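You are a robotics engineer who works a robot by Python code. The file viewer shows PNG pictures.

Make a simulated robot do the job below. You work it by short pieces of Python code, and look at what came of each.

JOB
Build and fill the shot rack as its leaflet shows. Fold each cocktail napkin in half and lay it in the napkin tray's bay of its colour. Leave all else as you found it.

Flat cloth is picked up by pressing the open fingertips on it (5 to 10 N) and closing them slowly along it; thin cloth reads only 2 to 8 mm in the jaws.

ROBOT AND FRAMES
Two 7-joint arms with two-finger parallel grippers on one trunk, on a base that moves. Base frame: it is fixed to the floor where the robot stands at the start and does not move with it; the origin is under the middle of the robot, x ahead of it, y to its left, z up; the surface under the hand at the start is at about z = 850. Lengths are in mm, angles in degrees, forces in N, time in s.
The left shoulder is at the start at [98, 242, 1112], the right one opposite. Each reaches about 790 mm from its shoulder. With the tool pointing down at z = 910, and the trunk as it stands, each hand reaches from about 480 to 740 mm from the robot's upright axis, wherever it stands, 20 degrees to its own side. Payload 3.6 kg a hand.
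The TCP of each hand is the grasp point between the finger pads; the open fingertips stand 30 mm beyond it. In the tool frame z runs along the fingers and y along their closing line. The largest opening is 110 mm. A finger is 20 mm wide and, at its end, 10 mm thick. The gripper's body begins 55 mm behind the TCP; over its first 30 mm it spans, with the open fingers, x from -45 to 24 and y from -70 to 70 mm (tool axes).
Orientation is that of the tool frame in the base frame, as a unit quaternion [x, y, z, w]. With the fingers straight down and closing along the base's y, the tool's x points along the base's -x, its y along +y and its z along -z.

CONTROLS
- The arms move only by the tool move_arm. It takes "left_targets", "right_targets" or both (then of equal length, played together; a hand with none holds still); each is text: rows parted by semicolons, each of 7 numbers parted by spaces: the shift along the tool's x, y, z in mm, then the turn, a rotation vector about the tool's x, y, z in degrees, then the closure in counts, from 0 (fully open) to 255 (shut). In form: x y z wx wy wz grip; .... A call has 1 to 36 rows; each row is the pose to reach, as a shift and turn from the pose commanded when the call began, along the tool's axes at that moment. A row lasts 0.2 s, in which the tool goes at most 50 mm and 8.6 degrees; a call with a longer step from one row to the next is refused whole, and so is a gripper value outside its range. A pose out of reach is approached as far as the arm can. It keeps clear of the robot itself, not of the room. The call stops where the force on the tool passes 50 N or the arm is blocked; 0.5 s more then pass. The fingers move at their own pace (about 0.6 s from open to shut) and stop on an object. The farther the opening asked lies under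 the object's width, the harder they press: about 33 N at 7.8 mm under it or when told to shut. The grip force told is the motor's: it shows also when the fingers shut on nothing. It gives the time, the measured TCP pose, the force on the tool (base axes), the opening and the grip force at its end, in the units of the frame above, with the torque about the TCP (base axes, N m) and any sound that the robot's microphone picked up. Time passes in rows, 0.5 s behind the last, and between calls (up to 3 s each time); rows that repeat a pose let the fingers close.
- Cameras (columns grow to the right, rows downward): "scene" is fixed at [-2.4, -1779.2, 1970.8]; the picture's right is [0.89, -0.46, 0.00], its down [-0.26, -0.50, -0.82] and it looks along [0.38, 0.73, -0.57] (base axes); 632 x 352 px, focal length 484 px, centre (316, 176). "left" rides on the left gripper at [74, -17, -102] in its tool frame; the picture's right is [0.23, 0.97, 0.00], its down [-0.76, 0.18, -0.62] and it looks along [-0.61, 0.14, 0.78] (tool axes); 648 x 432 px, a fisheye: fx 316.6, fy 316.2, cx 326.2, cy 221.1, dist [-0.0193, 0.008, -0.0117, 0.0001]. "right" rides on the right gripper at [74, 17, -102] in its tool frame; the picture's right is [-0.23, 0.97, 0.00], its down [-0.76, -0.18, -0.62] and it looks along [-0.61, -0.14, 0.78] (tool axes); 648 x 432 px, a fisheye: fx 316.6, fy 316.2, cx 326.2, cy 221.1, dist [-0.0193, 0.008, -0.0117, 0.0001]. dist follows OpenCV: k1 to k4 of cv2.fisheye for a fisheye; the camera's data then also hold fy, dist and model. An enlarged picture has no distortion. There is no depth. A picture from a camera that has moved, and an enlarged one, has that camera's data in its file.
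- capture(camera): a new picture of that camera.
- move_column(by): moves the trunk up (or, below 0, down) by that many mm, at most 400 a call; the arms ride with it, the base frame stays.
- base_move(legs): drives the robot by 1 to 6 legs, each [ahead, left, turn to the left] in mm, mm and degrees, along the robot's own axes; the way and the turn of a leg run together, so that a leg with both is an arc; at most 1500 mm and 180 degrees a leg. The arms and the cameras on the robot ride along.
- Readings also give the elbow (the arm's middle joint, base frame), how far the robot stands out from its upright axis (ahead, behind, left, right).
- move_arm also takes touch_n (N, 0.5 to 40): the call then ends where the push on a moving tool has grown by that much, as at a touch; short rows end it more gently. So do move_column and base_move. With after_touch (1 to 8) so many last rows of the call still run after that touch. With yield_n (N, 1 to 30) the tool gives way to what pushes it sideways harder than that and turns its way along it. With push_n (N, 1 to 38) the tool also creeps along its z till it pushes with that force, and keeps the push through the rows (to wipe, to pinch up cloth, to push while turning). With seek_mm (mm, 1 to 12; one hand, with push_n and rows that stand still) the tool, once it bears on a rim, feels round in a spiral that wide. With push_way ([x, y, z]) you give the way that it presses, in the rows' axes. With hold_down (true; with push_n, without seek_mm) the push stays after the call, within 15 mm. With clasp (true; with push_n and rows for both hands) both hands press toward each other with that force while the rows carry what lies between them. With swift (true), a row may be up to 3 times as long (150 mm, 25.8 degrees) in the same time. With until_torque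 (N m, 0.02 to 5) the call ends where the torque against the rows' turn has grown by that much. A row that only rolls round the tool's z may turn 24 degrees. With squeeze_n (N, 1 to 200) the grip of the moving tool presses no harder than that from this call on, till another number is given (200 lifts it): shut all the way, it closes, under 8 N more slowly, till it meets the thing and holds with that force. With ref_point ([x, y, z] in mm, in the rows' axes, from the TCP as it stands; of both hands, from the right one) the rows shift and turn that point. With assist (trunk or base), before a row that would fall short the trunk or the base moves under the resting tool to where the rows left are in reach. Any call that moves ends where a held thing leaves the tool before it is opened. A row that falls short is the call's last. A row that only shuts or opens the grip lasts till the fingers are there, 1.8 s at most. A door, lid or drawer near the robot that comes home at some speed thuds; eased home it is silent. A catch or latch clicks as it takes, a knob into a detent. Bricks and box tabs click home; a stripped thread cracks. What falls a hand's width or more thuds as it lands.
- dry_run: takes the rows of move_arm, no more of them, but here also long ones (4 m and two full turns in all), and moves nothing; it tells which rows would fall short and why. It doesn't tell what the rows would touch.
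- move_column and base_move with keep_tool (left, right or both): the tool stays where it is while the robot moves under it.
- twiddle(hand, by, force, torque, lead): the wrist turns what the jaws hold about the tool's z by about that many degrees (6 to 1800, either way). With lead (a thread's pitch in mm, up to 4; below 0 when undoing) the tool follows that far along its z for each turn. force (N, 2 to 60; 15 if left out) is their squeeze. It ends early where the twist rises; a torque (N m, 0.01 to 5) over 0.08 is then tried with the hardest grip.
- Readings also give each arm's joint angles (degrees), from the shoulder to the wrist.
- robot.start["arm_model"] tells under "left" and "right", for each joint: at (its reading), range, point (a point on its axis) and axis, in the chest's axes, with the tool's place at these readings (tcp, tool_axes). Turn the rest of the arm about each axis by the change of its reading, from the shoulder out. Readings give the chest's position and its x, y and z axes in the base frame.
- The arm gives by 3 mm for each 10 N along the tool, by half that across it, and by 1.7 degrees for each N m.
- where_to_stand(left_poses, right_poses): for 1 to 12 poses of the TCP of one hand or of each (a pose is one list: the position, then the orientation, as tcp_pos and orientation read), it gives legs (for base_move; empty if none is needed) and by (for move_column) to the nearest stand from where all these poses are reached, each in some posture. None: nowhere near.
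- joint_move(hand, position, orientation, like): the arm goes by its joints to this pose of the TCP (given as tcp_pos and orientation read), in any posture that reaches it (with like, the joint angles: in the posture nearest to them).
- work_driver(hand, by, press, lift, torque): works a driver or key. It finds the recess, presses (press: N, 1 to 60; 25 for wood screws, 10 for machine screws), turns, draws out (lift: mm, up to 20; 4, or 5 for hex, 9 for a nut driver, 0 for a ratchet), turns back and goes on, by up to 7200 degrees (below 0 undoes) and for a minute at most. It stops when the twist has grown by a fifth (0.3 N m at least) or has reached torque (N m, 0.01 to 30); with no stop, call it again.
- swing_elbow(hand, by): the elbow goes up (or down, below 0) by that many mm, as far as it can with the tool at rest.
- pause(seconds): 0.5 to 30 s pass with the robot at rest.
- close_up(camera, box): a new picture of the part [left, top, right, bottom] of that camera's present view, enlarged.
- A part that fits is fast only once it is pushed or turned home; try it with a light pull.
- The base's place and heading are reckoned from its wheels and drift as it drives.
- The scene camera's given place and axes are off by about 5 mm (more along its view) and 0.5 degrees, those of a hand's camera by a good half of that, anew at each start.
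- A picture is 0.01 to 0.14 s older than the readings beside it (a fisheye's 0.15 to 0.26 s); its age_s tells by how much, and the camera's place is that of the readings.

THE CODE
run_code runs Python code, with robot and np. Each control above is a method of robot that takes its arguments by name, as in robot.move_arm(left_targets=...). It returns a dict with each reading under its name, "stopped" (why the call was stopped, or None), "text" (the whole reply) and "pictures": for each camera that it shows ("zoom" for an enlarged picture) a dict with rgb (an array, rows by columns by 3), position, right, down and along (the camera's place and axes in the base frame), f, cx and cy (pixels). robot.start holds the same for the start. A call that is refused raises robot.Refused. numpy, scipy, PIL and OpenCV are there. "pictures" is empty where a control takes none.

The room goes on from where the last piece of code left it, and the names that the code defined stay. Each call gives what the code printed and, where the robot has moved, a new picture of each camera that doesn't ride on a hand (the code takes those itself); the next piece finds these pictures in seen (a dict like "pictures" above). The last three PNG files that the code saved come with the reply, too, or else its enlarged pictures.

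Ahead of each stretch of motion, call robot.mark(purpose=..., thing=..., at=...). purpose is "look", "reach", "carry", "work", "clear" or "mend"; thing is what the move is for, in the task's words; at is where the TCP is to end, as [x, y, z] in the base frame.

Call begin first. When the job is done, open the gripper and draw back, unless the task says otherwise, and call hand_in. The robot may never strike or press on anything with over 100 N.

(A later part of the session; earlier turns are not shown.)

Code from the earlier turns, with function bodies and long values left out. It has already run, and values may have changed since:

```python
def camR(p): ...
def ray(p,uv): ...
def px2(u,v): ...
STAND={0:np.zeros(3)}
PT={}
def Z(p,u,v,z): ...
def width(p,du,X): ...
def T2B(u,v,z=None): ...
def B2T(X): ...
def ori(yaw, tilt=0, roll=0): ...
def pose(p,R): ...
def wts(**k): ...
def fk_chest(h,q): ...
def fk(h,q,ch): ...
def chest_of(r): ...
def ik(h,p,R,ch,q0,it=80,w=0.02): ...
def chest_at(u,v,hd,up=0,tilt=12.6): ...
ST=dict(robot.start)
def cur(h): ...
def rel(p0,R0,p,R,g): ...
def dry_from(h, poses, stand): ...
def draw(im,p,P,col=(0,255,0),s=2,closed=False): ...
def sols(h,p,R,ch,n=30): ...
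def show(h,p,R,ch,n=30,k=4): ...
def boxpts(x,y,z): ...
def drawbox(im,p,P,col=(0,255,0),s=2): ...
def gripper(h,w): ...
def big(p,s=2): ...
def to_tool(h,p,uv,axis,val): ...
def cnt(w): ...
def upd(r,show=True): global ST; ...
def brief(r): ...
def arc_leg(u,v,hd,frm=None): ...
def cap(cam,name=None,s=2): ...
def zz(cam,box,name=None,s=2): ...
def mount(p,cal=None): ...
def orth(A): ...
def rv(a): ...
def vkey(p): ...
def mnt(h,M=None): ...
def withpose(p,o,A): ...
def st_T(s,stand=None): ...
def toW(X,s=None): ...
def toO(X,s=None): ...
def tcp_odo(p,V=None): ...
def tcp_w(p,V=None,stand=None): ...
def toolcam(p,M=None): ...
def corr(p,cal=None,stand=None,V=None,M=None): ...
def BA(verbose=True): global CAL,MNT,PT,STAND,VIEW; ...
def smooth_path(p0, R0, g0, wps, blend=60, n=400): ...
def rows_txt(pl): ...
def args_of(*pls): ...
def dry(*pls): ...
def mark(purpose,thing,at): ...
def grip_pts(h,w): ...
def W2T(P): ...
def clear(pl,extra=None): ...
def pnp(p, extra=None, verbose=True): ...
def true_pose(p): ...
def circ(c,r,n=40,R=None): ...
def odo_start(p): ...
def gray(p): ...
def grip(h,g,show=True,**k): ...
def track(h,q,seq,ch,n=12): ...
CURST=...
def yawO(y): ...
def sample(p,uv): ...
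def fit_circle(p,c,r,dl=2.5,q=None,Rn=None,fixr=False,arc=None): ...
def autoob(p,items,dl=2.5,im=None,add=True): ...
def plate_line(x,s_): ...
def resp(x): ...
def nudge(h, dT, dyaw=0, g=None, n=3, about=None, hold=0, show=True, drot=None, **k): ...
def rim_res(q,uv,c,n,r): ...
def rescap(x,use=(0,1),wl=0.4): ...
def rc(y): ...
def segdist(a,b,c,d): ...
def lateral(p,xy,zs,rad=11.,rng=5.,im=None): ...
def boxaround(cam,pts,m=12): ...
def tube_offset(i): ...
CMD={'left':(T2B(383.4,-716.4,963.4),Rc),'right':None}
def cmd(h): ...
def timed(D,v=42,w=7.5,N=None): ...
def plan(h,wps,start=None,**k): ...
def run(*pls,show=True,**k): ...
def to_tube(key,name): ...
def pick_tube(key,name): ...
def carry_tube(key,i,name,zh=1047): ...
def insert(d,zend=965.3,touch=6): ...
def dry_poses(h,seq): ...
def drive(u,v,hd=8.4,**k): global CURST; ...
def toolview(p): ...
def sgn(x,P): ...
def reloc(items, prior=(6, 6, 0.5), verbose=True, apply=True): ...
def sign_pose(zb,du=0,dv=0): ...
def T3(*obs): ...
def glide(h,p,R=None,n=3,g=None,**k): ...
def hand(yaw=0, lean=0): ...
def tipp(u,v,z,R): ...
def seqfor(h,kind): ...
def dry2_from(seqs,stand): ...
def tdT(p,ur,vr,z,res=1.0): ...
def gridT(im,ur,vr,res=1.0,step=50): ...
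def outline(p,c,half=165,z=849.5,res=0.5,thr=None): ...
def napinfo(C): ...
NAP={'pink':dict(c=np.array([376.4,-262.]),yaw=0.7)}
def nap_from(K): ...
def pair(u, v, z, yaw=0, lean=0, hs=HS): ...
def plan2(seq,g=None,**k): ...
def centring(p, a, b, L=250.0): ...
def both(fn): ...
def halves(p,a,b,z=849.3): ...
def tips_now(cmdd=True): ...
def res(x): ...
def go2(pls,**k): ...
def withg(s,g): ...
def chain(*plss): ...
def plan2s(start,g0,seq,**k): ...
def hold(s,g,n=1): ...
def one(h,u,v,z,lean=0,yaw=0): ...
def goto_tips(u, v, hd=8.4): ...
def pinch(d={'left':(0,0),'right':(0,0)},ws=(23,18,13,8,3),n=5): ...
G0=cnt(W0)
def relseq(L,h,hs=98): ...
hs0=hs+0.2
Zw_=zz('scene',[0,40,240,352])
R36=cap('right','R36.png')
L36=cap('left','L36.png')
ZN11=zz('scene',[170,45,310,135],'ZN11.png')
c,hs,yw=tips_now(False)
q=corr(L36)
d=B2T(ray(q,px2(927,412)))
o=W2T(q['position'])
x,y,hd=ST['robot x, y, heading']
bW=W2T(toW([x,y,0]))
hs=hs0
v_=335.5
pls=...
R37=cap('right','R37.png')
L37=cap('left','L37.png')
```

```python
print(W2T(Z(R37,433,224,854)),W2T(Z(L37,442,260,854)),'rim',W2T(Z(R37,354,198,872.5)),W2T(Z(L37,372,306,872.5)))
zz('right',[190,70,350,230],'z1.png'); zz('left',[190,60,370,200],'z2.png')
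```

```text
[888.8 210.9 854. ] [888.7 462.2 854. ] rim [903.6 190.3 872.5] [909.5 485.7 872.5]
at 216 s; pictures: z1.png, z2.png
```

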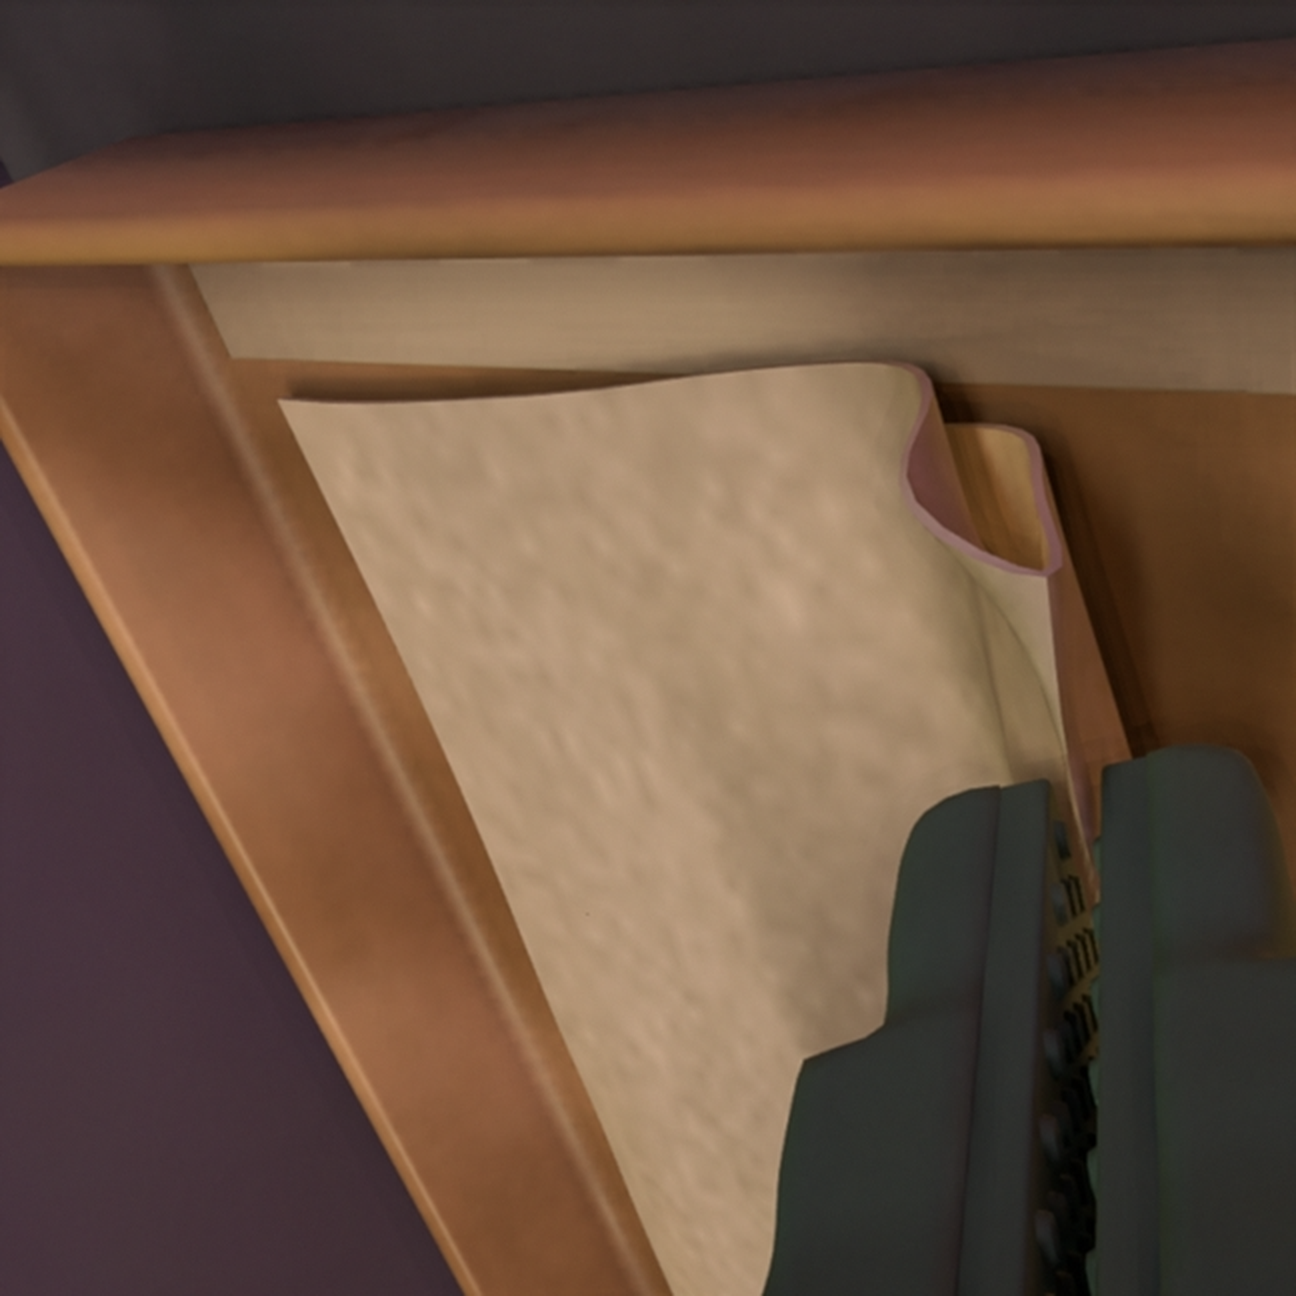

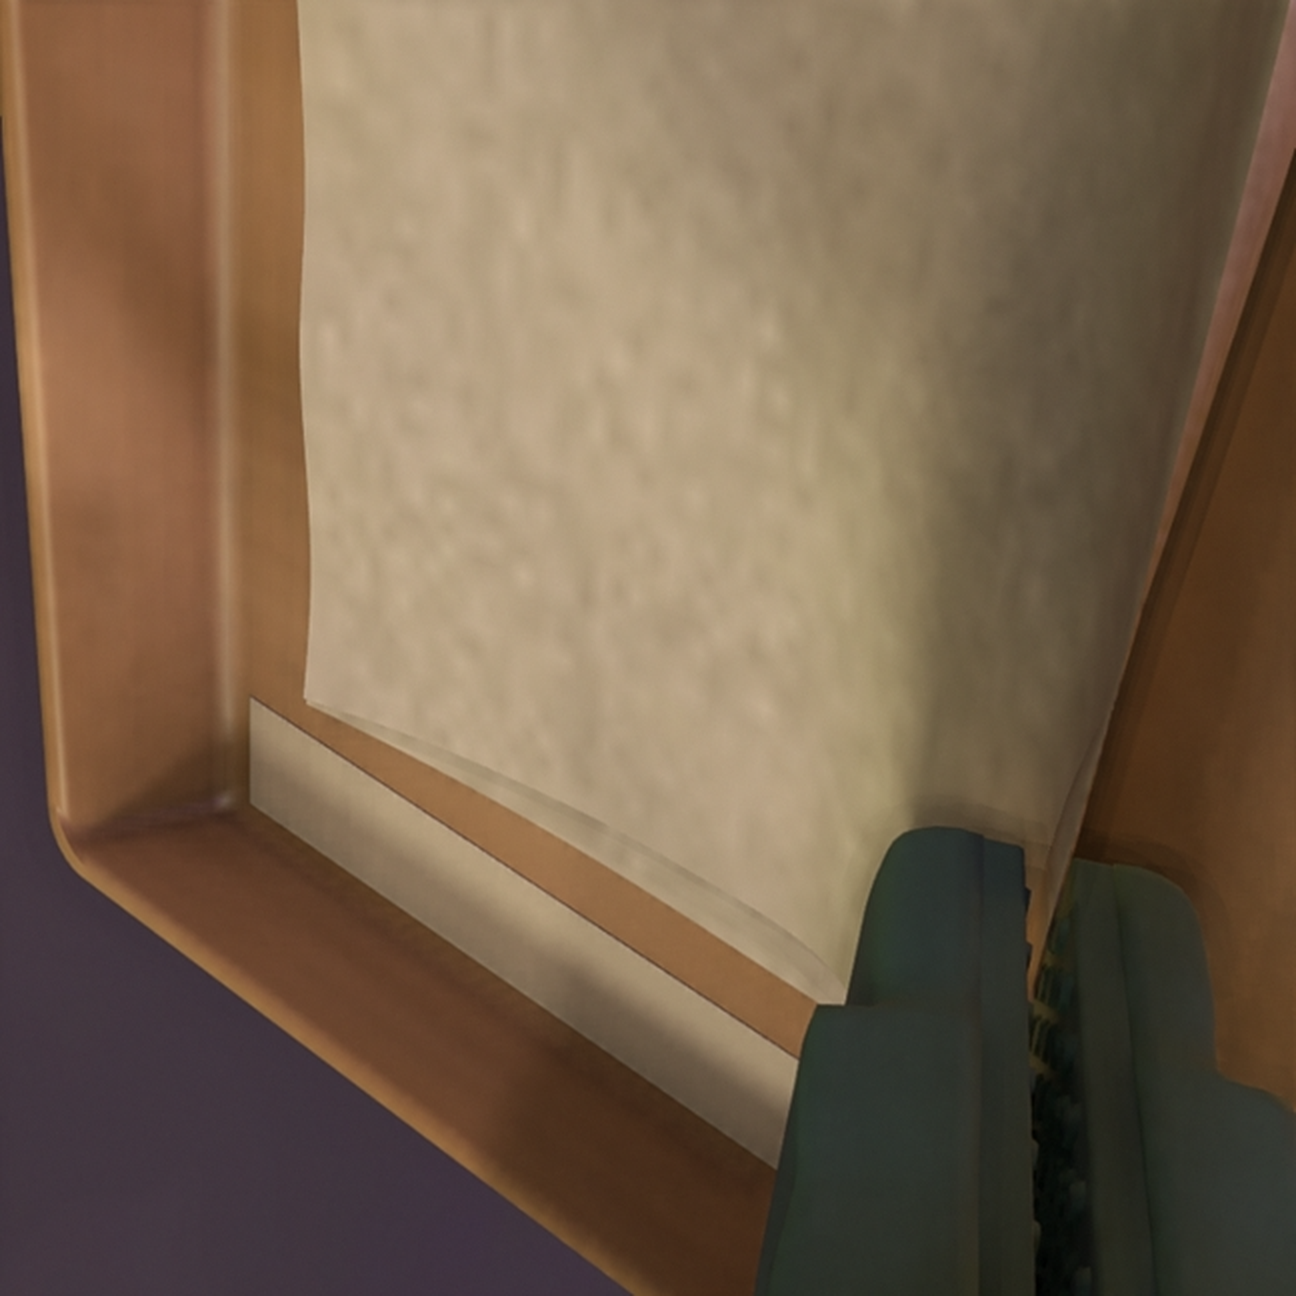

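```python
uf=775.5; e=pair(uf,v_+1,867.5,0,35,hs)
A=plan2([e],v=10,w=3)
r=go2(chain(A,hold(e,cnt(14))))
mark('clear','let go of the cream napkin',pair(668,v_,950,0,8)['right'][0])
B=plan2([withg(pair(uf-18,v_,894,0,34,hs),cnt(22)),withg(pair(668,v_,950,0,8),G0)],v=30,blend=20)
r=go2(B)
R38=cap('right','R38.png'); L38=cap('left','L38.png'); ZN13=zz('scene',[215,72,295,120],'ZN13.png')
```

```text
dry (5 rows): every row is in reach
t 217.0 stopped None
 left T[766.8 444.3 891.6] yaw 90.5 tilt 0.0 roll -34.8 F[-0.3  0.2 -0.2] w 13.9 gf 0.1 q [ 103    8 -110   49 -120   60  -54]
 right T[769.9 247.4 890.7] yaw 90.8 tilt 0.1 roll -35.1 F[-0.3  0.3  0.5] w 13.9 gf 0.1 q [ 88   8 -73  49  68 -77 -25]
 left joints allow a turn about the tool's z of: [120.0, -240.0] | right joints allow a turn about the tool's z of: [230.0, -150.0]
dry (7 rows): every row is in reach
t 219.1 stopped None
 left T[671.9 443.  981. ] yaw 90.5 tilt -0.2 roll -8.0 F[ 0.5 -0.1 -0.9] w 44.2 gf 0.1 q [ 117   10 -110   56 -102   94  -75]
 right T[673.3 244.8 978.1] yaw 90.5 tilt -0.1 roll -8.1 F[-0.1 -0.1 -1.1] w 44.0 gf 0.1 q [  97   10  -67   56  110 -123   -6]
 left joints allow a turn about the tool's z of: [90.0, -250.0] | right joints allow a turn about the tool's z of: [190.0, -170.0]
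at 219 s; pictures: scene, R38.png, L38.png, ZN13.png
```

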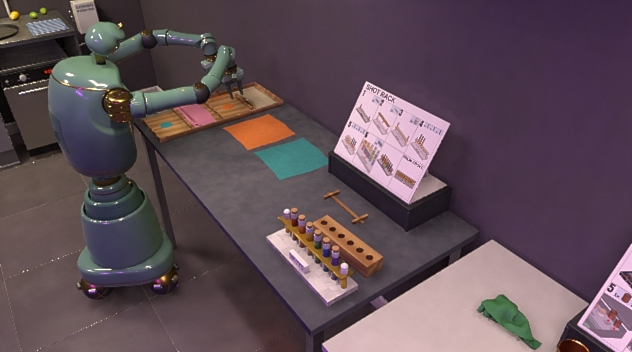

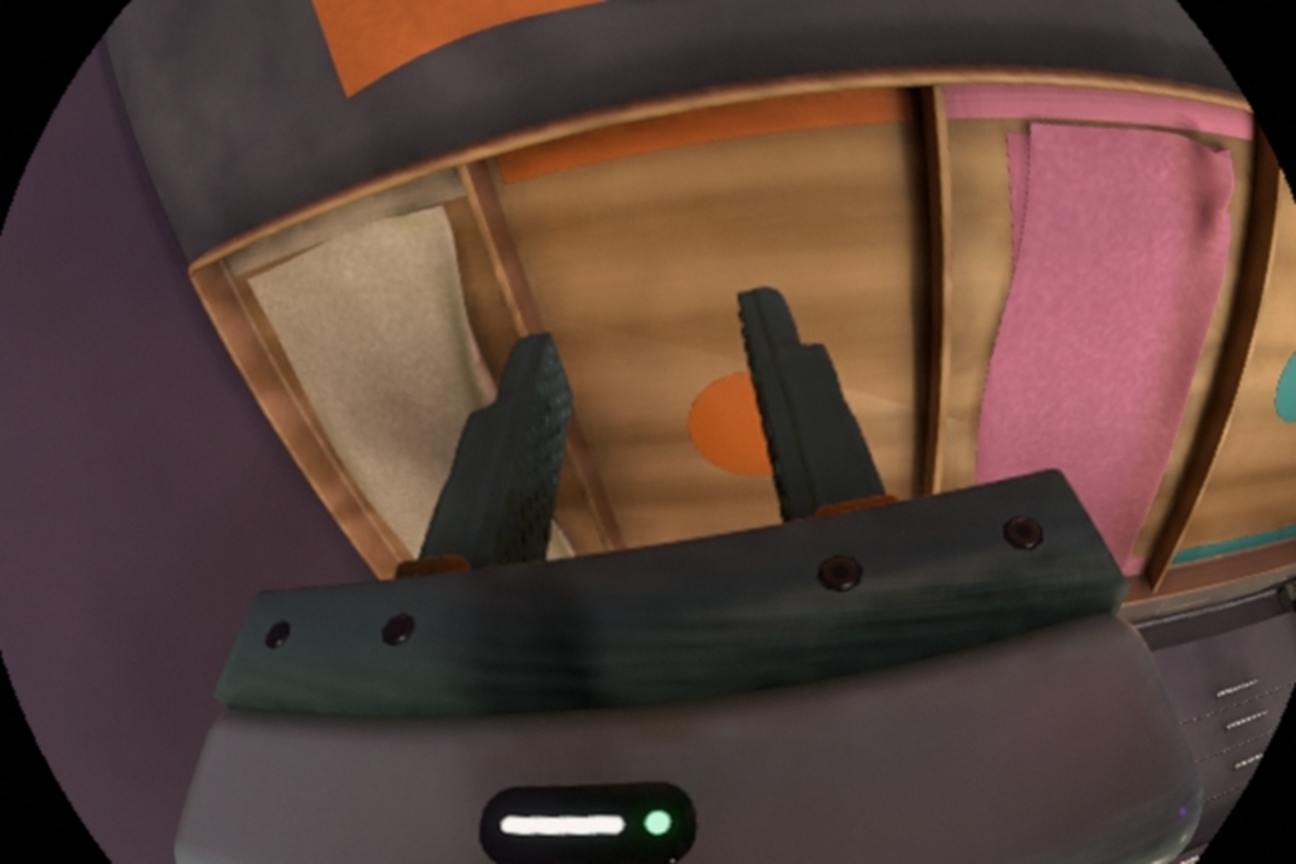

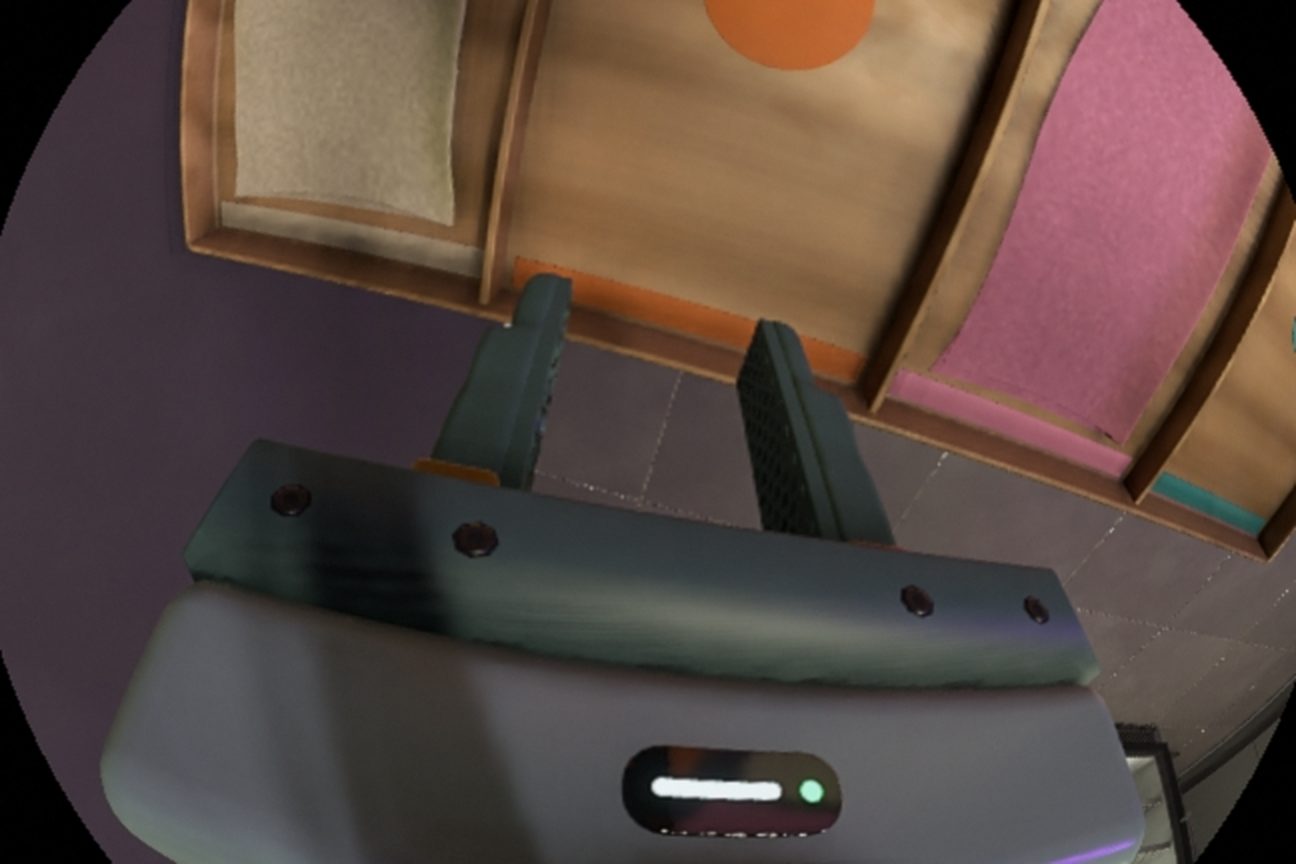

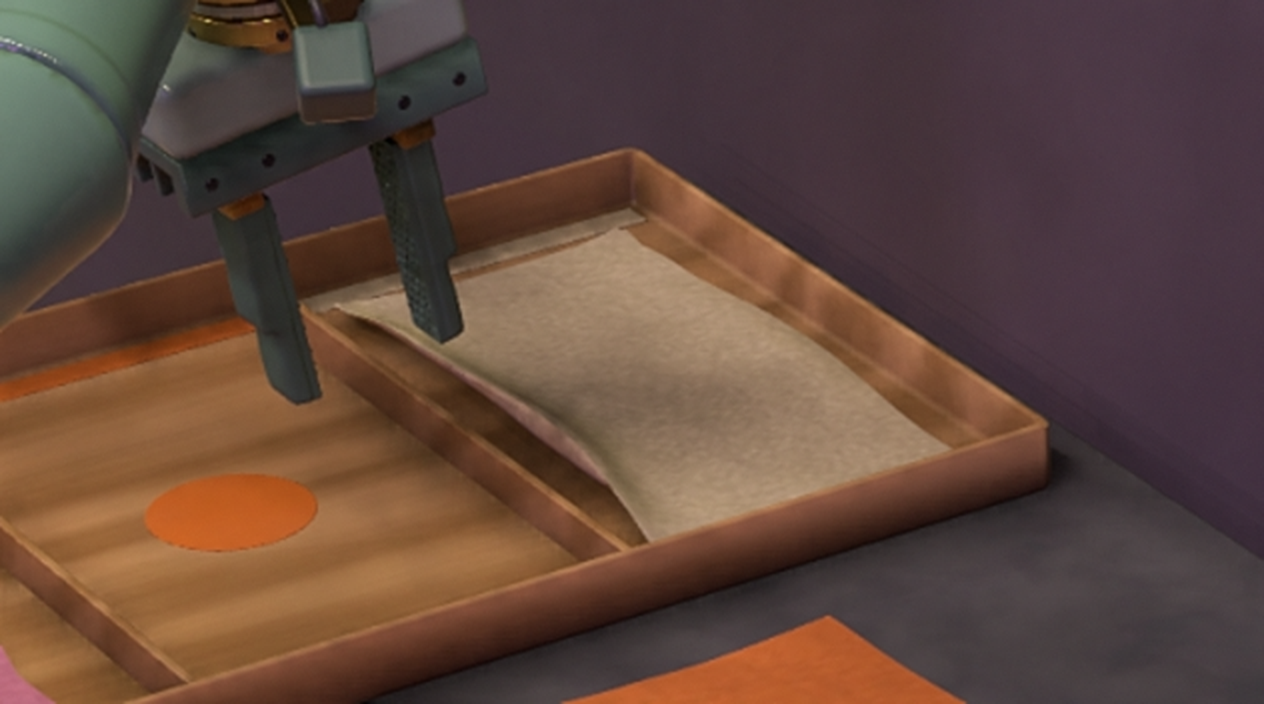

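```python
print('cream',[W2T(Z(p,*uv,854))[:2].round(0) for p,uv in ((R38,(247,278)),(R38,(443,207)),(L38,(235,197)),(L38,(454,226)))])
PT['orFR']=T2B(791.2,-96,848.2); PT['tealFL']=T2B(799.3,-146,848.2); PT['tealFR']=T2B(780,-394,848.2)
NAP['orange']=nap_from({k:W2T(PT['or'+k]) for k in ('NL','NR','FL','FR')}); N=NAP['orange']; print(N)
mark('reach','orange napkin',pair(*N['c'],851)['right'][0])
r=goto_tips(N['c'][0]-3,N['c'][1]-4)
R39=cap('right','R39.png'); L39=cap('left','L39.png'); print(tips_now(False))
```

```text
cream [array([886., 212.]), array([762., 211.]), array([886., 464.]), array([762., 460.])]
{'c': array([666.4,  29.9]), 'yaw': np.float64(-0.15798365097140413), 'yaw_u': np.float64(-0.48037064778275373), 'size': (np.float64(251.29714092792148), np.float64(248.96216160288736))}
t 221.6 stopped None
 left T[673.  131.1 980.3] yaw 90.9 tilt -0.2 roll -8.1 F[-0.1 -0.3 -0.7] w 44.2 gf 0.1 q [ 117   10 -110   56 -102   94  -75]
 right T[676.1 -66.4 977. ] yaw 91.0 tilt -0.1 roll -8.0 F[-0.4 -0.8 -1.2] w 44.0 gf 0.0 q [  97   10  -67   56  110 -123   -6]
leg [  -4.  -312.4    0.2] now [ 2.2 19.8  0. ] 8.758399820097956
(array([666.2,  24. , 948.9]), np.float64(98.72089515540333), np.float64(0.24253893836172594))
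at 222 s; pictures: scene, R39.png, L39.png
```

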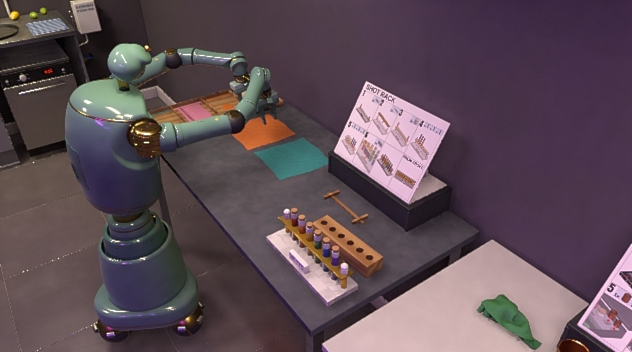

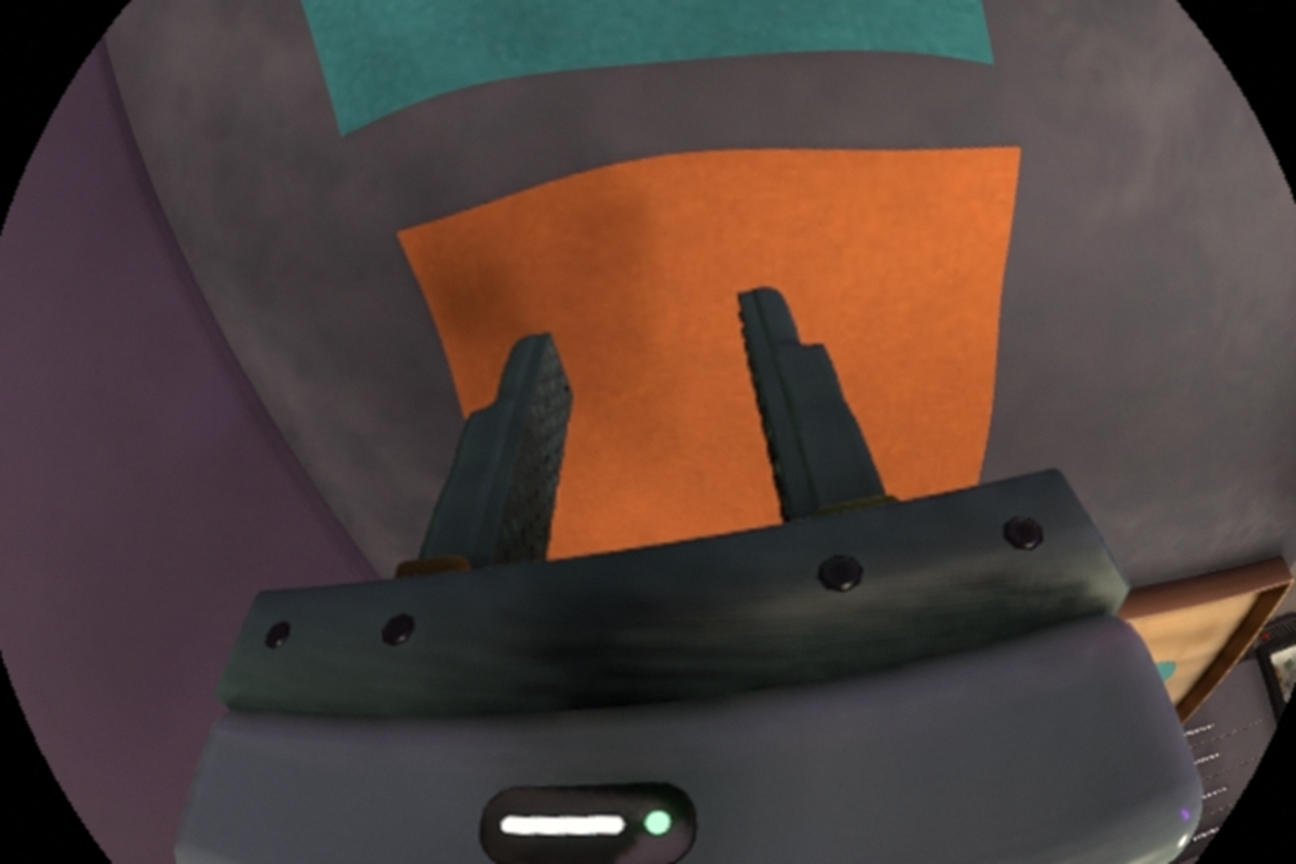

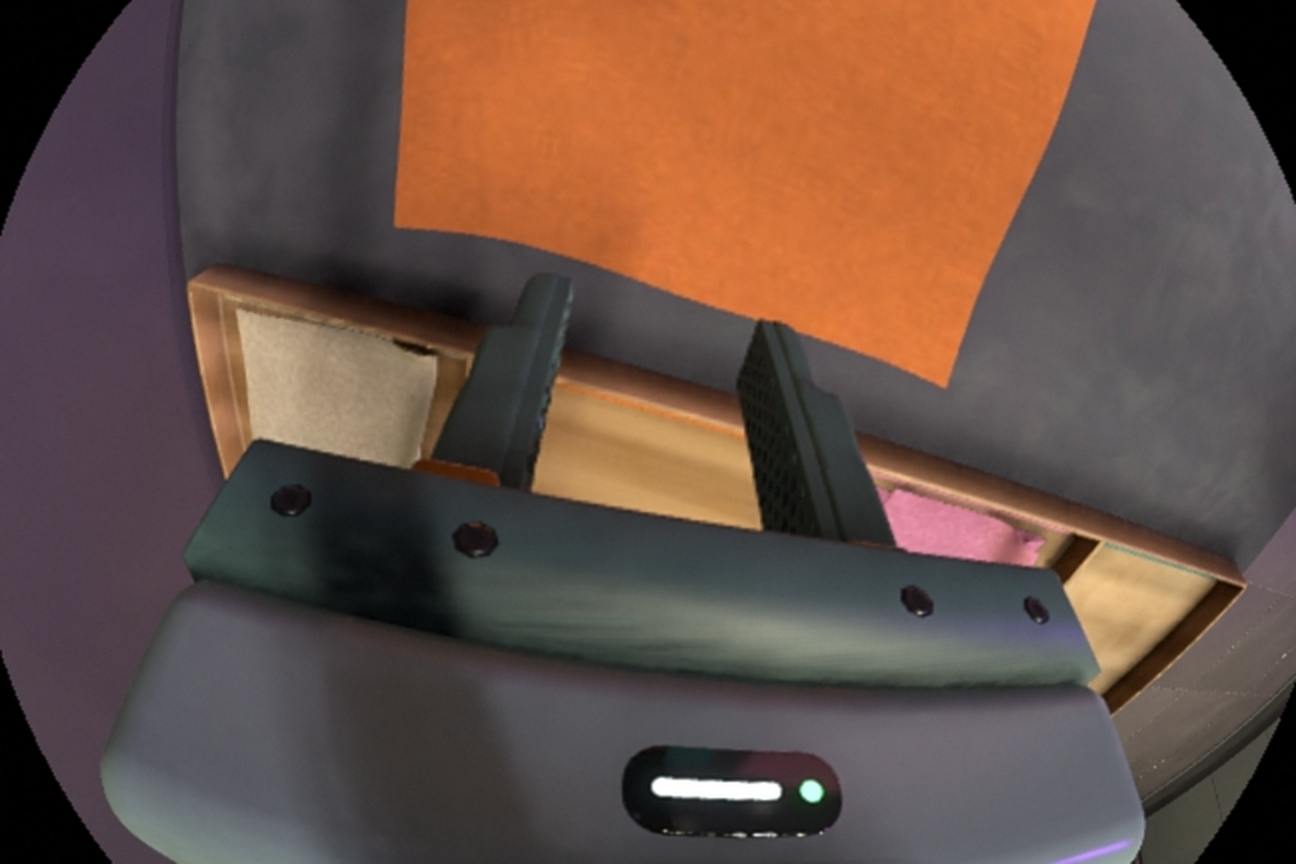

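```python
reloc([(R39,'orNR',(1021,146)),(R39,'orFR',(397,234)),(R39,'tealNL',(994,65)),(R39,'tealFL',(343,137)),(L39,'orNL',(947,389)),(L39,'orFL',(394,226))])
c=N['c']+[2,-3]
pls=plan2([pair(*c,885,N['yaw']),pair(*c,857,N['yaw'])],blend=20,v=32)
r=go2(pls)
R40=cap('right','R40.png'); L40=cap('left','L40.png')
print({h:B2T(CMD[h][0]) for h in CMD})
```

```text
stand [-12.4  -2.7  -0.6] -> [-9.6 -6.6 -0.6] res [-0.8  0.6  0.5 -0.2 -0.3 -0.4  0.3 -0.7 -0.1 -0.8  0.2  1.1]
dry (6 rows): every row is in reach
t 223.3 stopped None
 left T[677.5 137.8 887.5] yaw 90.5 tilt -0.2 roll 0.0 F[-0.1 -0.3 -0.6] w 44.2 gf 0.1 q [ 106    4 -112   39  -99   95  -86]
 right T[679.4 -56.5 887.9] yaw 90.7 tilt -0.2 roll 0.0 F[0.5 0.3 0.9] w 44.0 gf 0.0 q [  92    2  -67   38  104 -116  -18]
 left joints allow a turn about the tool's z of: [80.0, -260.0] | right joints allow a turn about the tool's z of: [190.0, -150.0]
{'left': array([677.9, 137.2, 887. ]), 'right': array([679.4, -58.8, 887. ])}
at 223 s; pictures: scene, R40.png, L40.png
```

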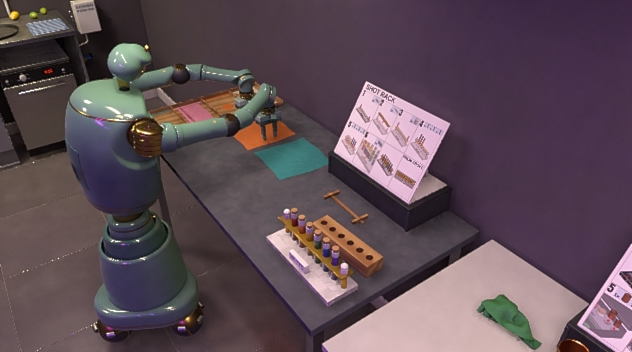

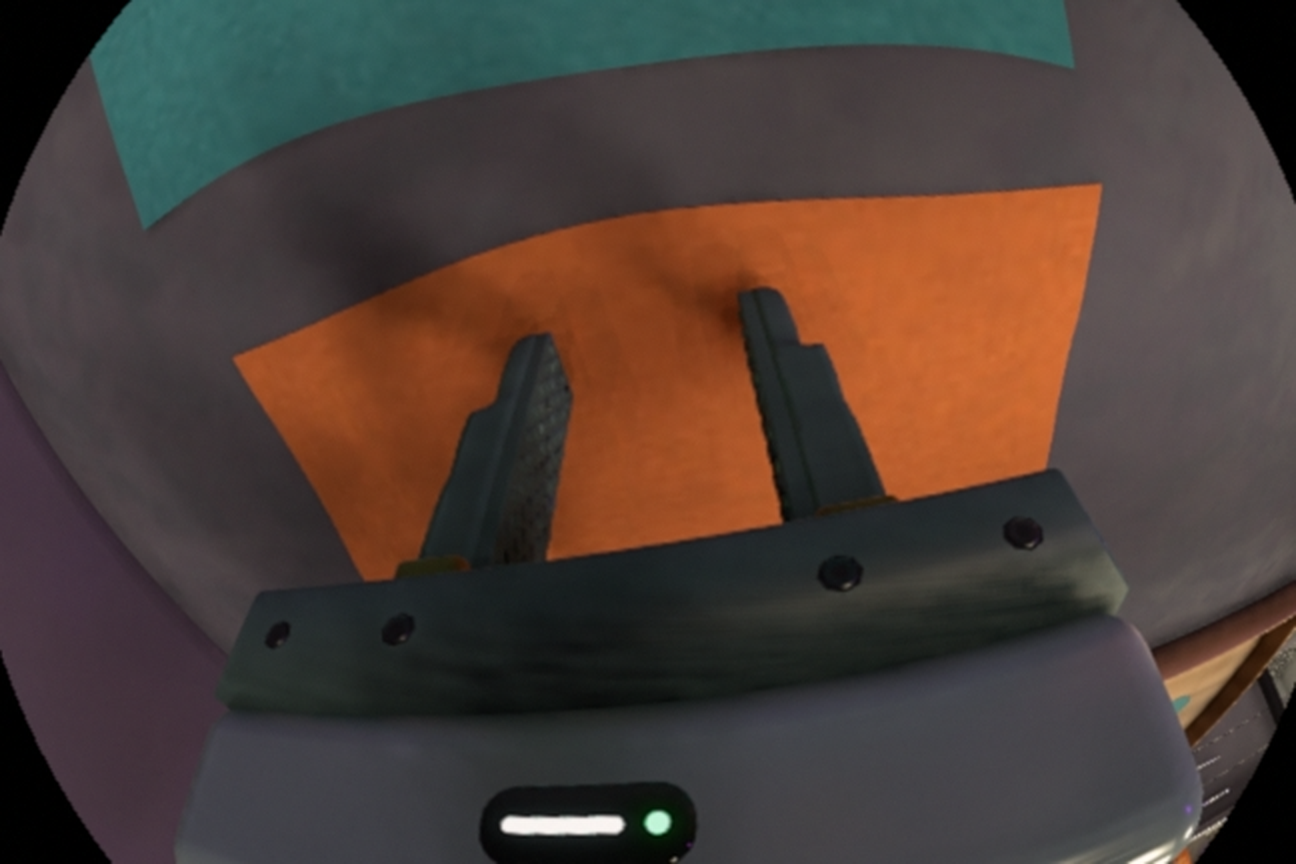

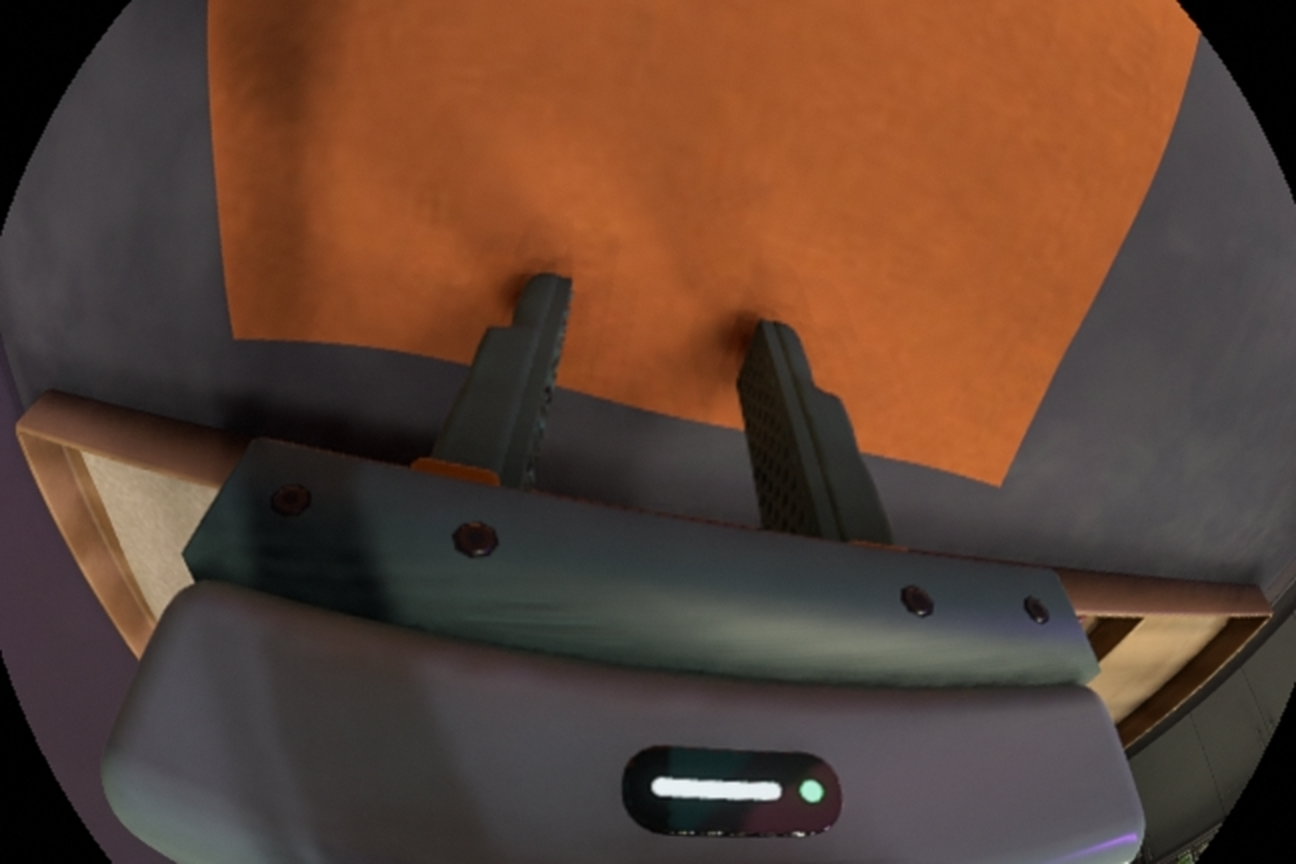

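```python
centring(R40,(1103,183),(232,358),251.3); centring(L40,(1001,487),(233,338),252)
mark('work','pinch the orange napkin along its midline',cmd('right')[0]-[0,0,6])
r=pinch({'left':(-0.3,1.5),'right':(0,2.0)},ws=(38,32,26,20,14,8),n=4)
R41=cap('right','R41.png'); L41=cap('left','L41.png'); zz('right',[260,90,380,200],'z1.png')
```

```text
right z 849.2 [541.  -92.1] [792.3 -94. ] tip [668.2 -68.8 857.9] off centre (far +) 1.3, from edge 24.2
left z 849.3 [539.9 156.5] [791.9 154.3] tip [668.3 125.5 857.5] off centre (far +) 2.6, from edge -29.9
t 230.8 stopped None
 left T[677.1 138.3 880.9] yaw 90.7 tilt -0.0 roll -0.3 F[-0.6 -0.4  6.6] w 2.0 gf 17.1 q [ 105    4 -112   39  -99   94  -86]
 right T[677.8 -55.  880.5] yaw 90.7 tilt -0.2 roll 0.0 F[-1.5 -0.3  6.4] w 1.9 gf 21.5 q [  91    1  -67   36  103 -115  -19]
 left joints allow a turn about the tool's z of: [80.0, -260.0] | right joints allow a turn about the tool's z of: [190.0, -150.0]
['left_wrist_torque: [0.02, 0.07, 0.0]', 'right_wrist_torque: [-0.01, 0.06, -0.02]']
at 231 s; pictures: scene, R41.png, L41.png, z1.png
```

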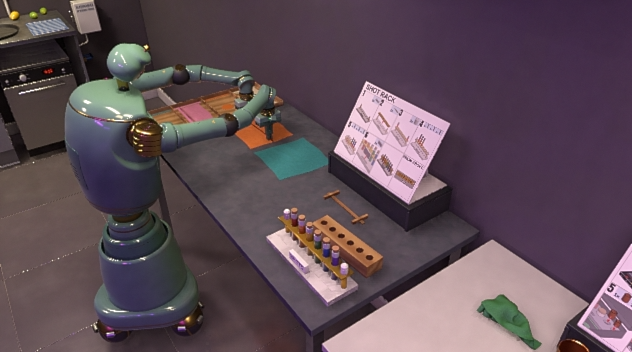

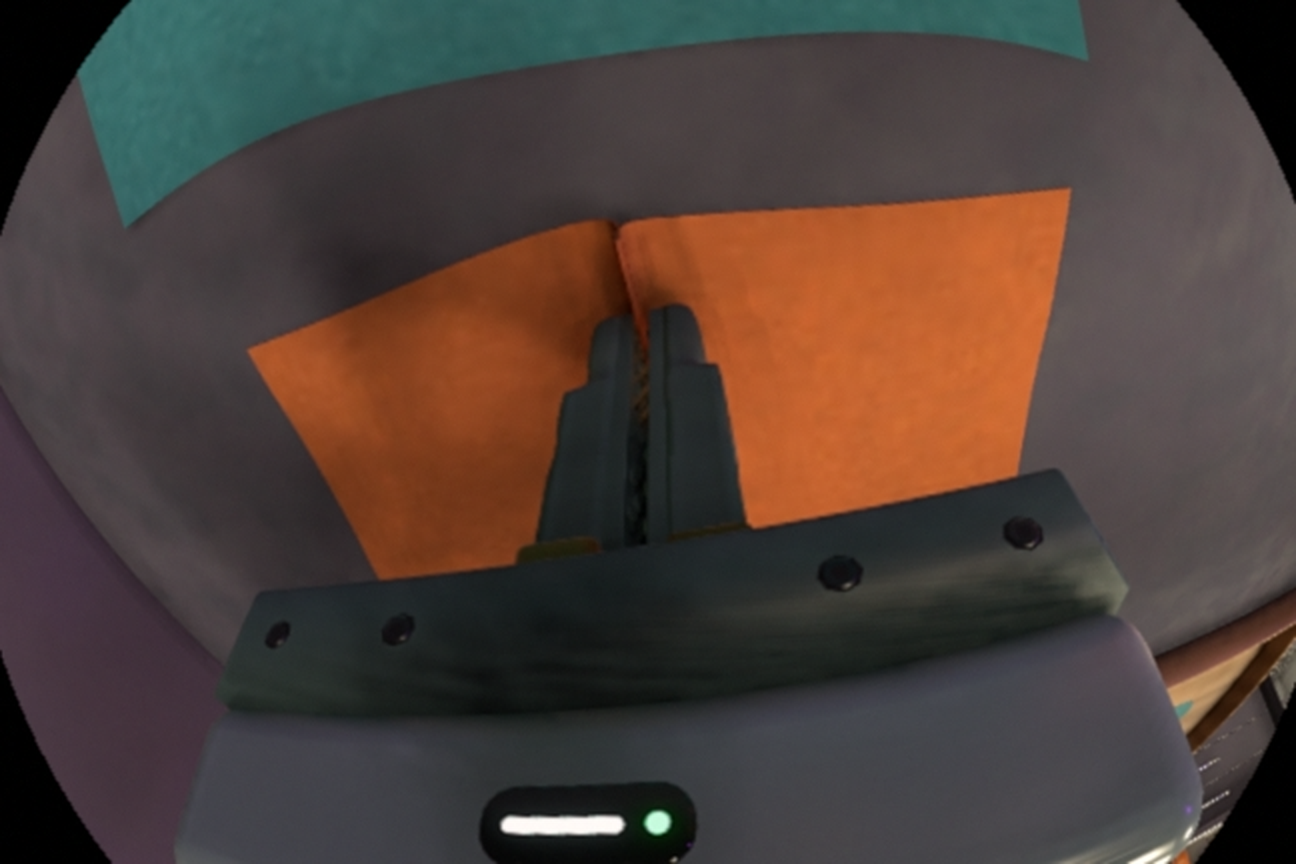

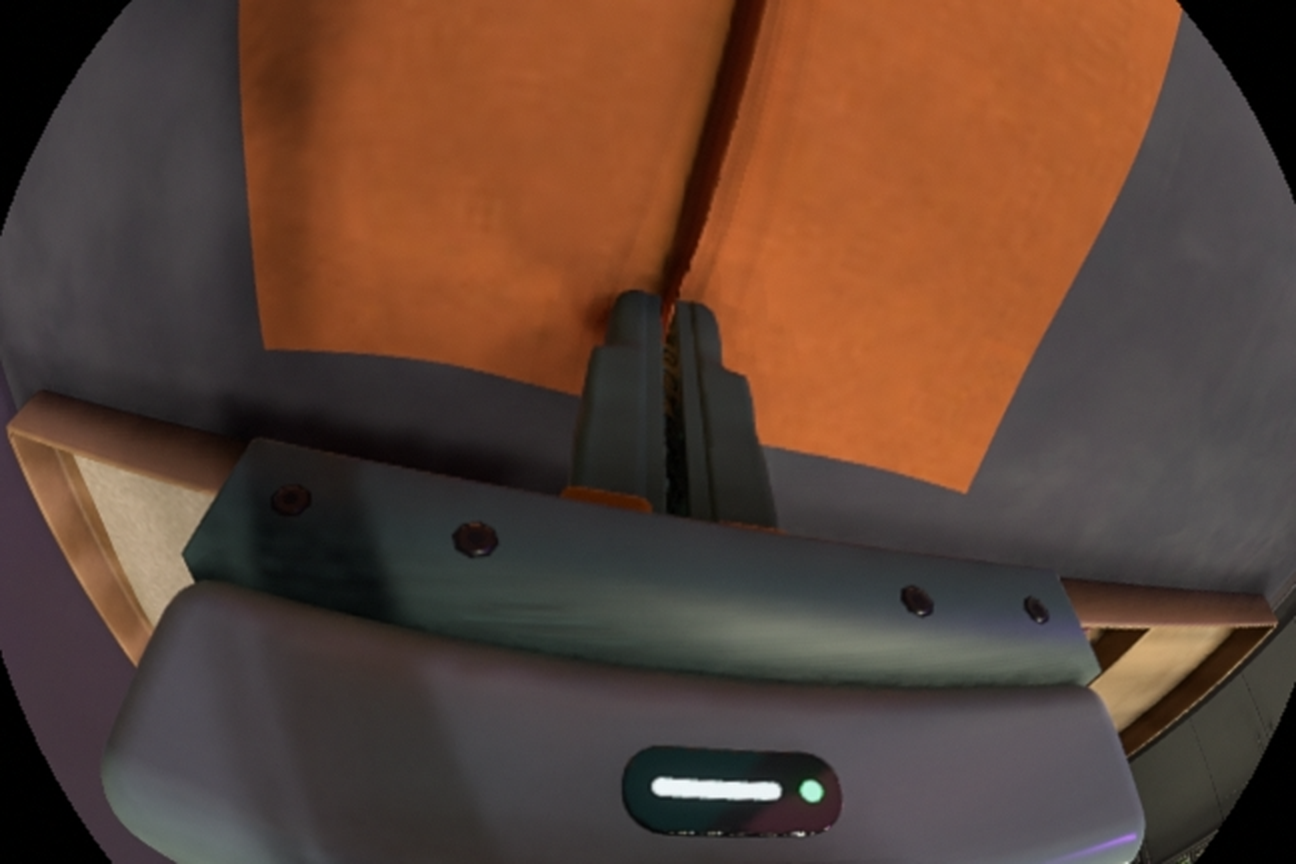

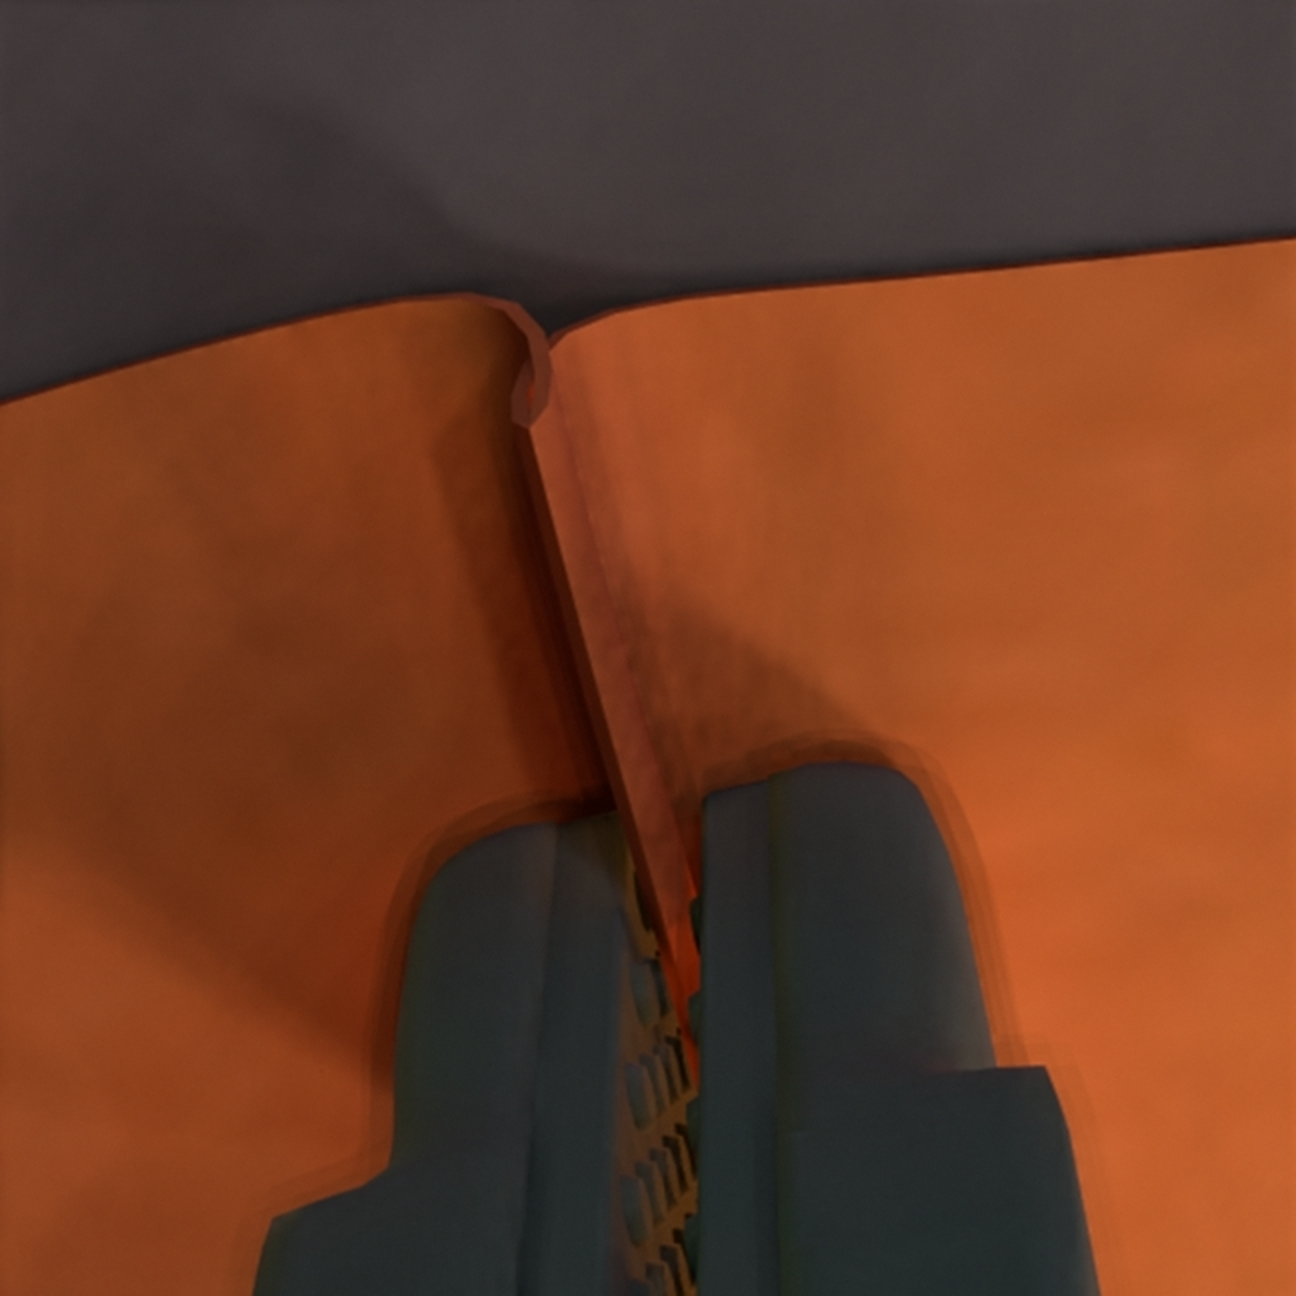

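```python
halves(R41,(1071,187),(247,350),848.3); halves(L41,(966,493),(264,349),848.3)
c,hs,yw=tips_now(); print(c,hs,yw); hs0=hs+0.2
pls=plan2([pair(c[0],c[1],985,yw,20,hs0),pair(738,c[1]-3,1010,0,34,hs0)],v=30,w=6,blend=35)
mark('work','lift the orange napkin so that it folds in half',pls[1]['rows'][-1][0])
r=go2(pls)
R42=cap('right','R42.png'); L42=cap('left','L42.png'); ZN14=zz('scene',[210,70,330,160],'ZN14.png')
```

```text
right [555.4 -92.2] [777.  -95.4] tip [666.6 -67.4 850.5] near 111.2 far 110.4
left [558.2 157.4] [776.9 153.8] tip [668.  126.  850.9] near 109.8 far 108.9
[667.3  29.3 850.7] 96.68025131802366 -0.4370464600465807
dry (9 rows): every row is in reach
t 233.1 stopped None
 left T[ 731.6  137.  1030.7] yaw 90.3 tilt 0.0 roll -33.4 F[ 0.1 -1.4  0.3] w 2.0 gf 17.0 q [ 120   14 -109   64 -115   74  -58]
 right T[ 732.7  -58.2 1031. ] yaw 90.4 tilt 0.5 roll -34.0 F[-0.3  1.6  0.7] w 1.9 gf 21.2 q [  97   12  -65   64   82 -103  -12]
 left joints allow a turn about the tool's z of: [110.0, -250.0] | right joints allow a turn about the tool's z of: [210.0, -160.0]
at 234 s; pictures: scene, R42.png, L42.png, ZN14.png
```

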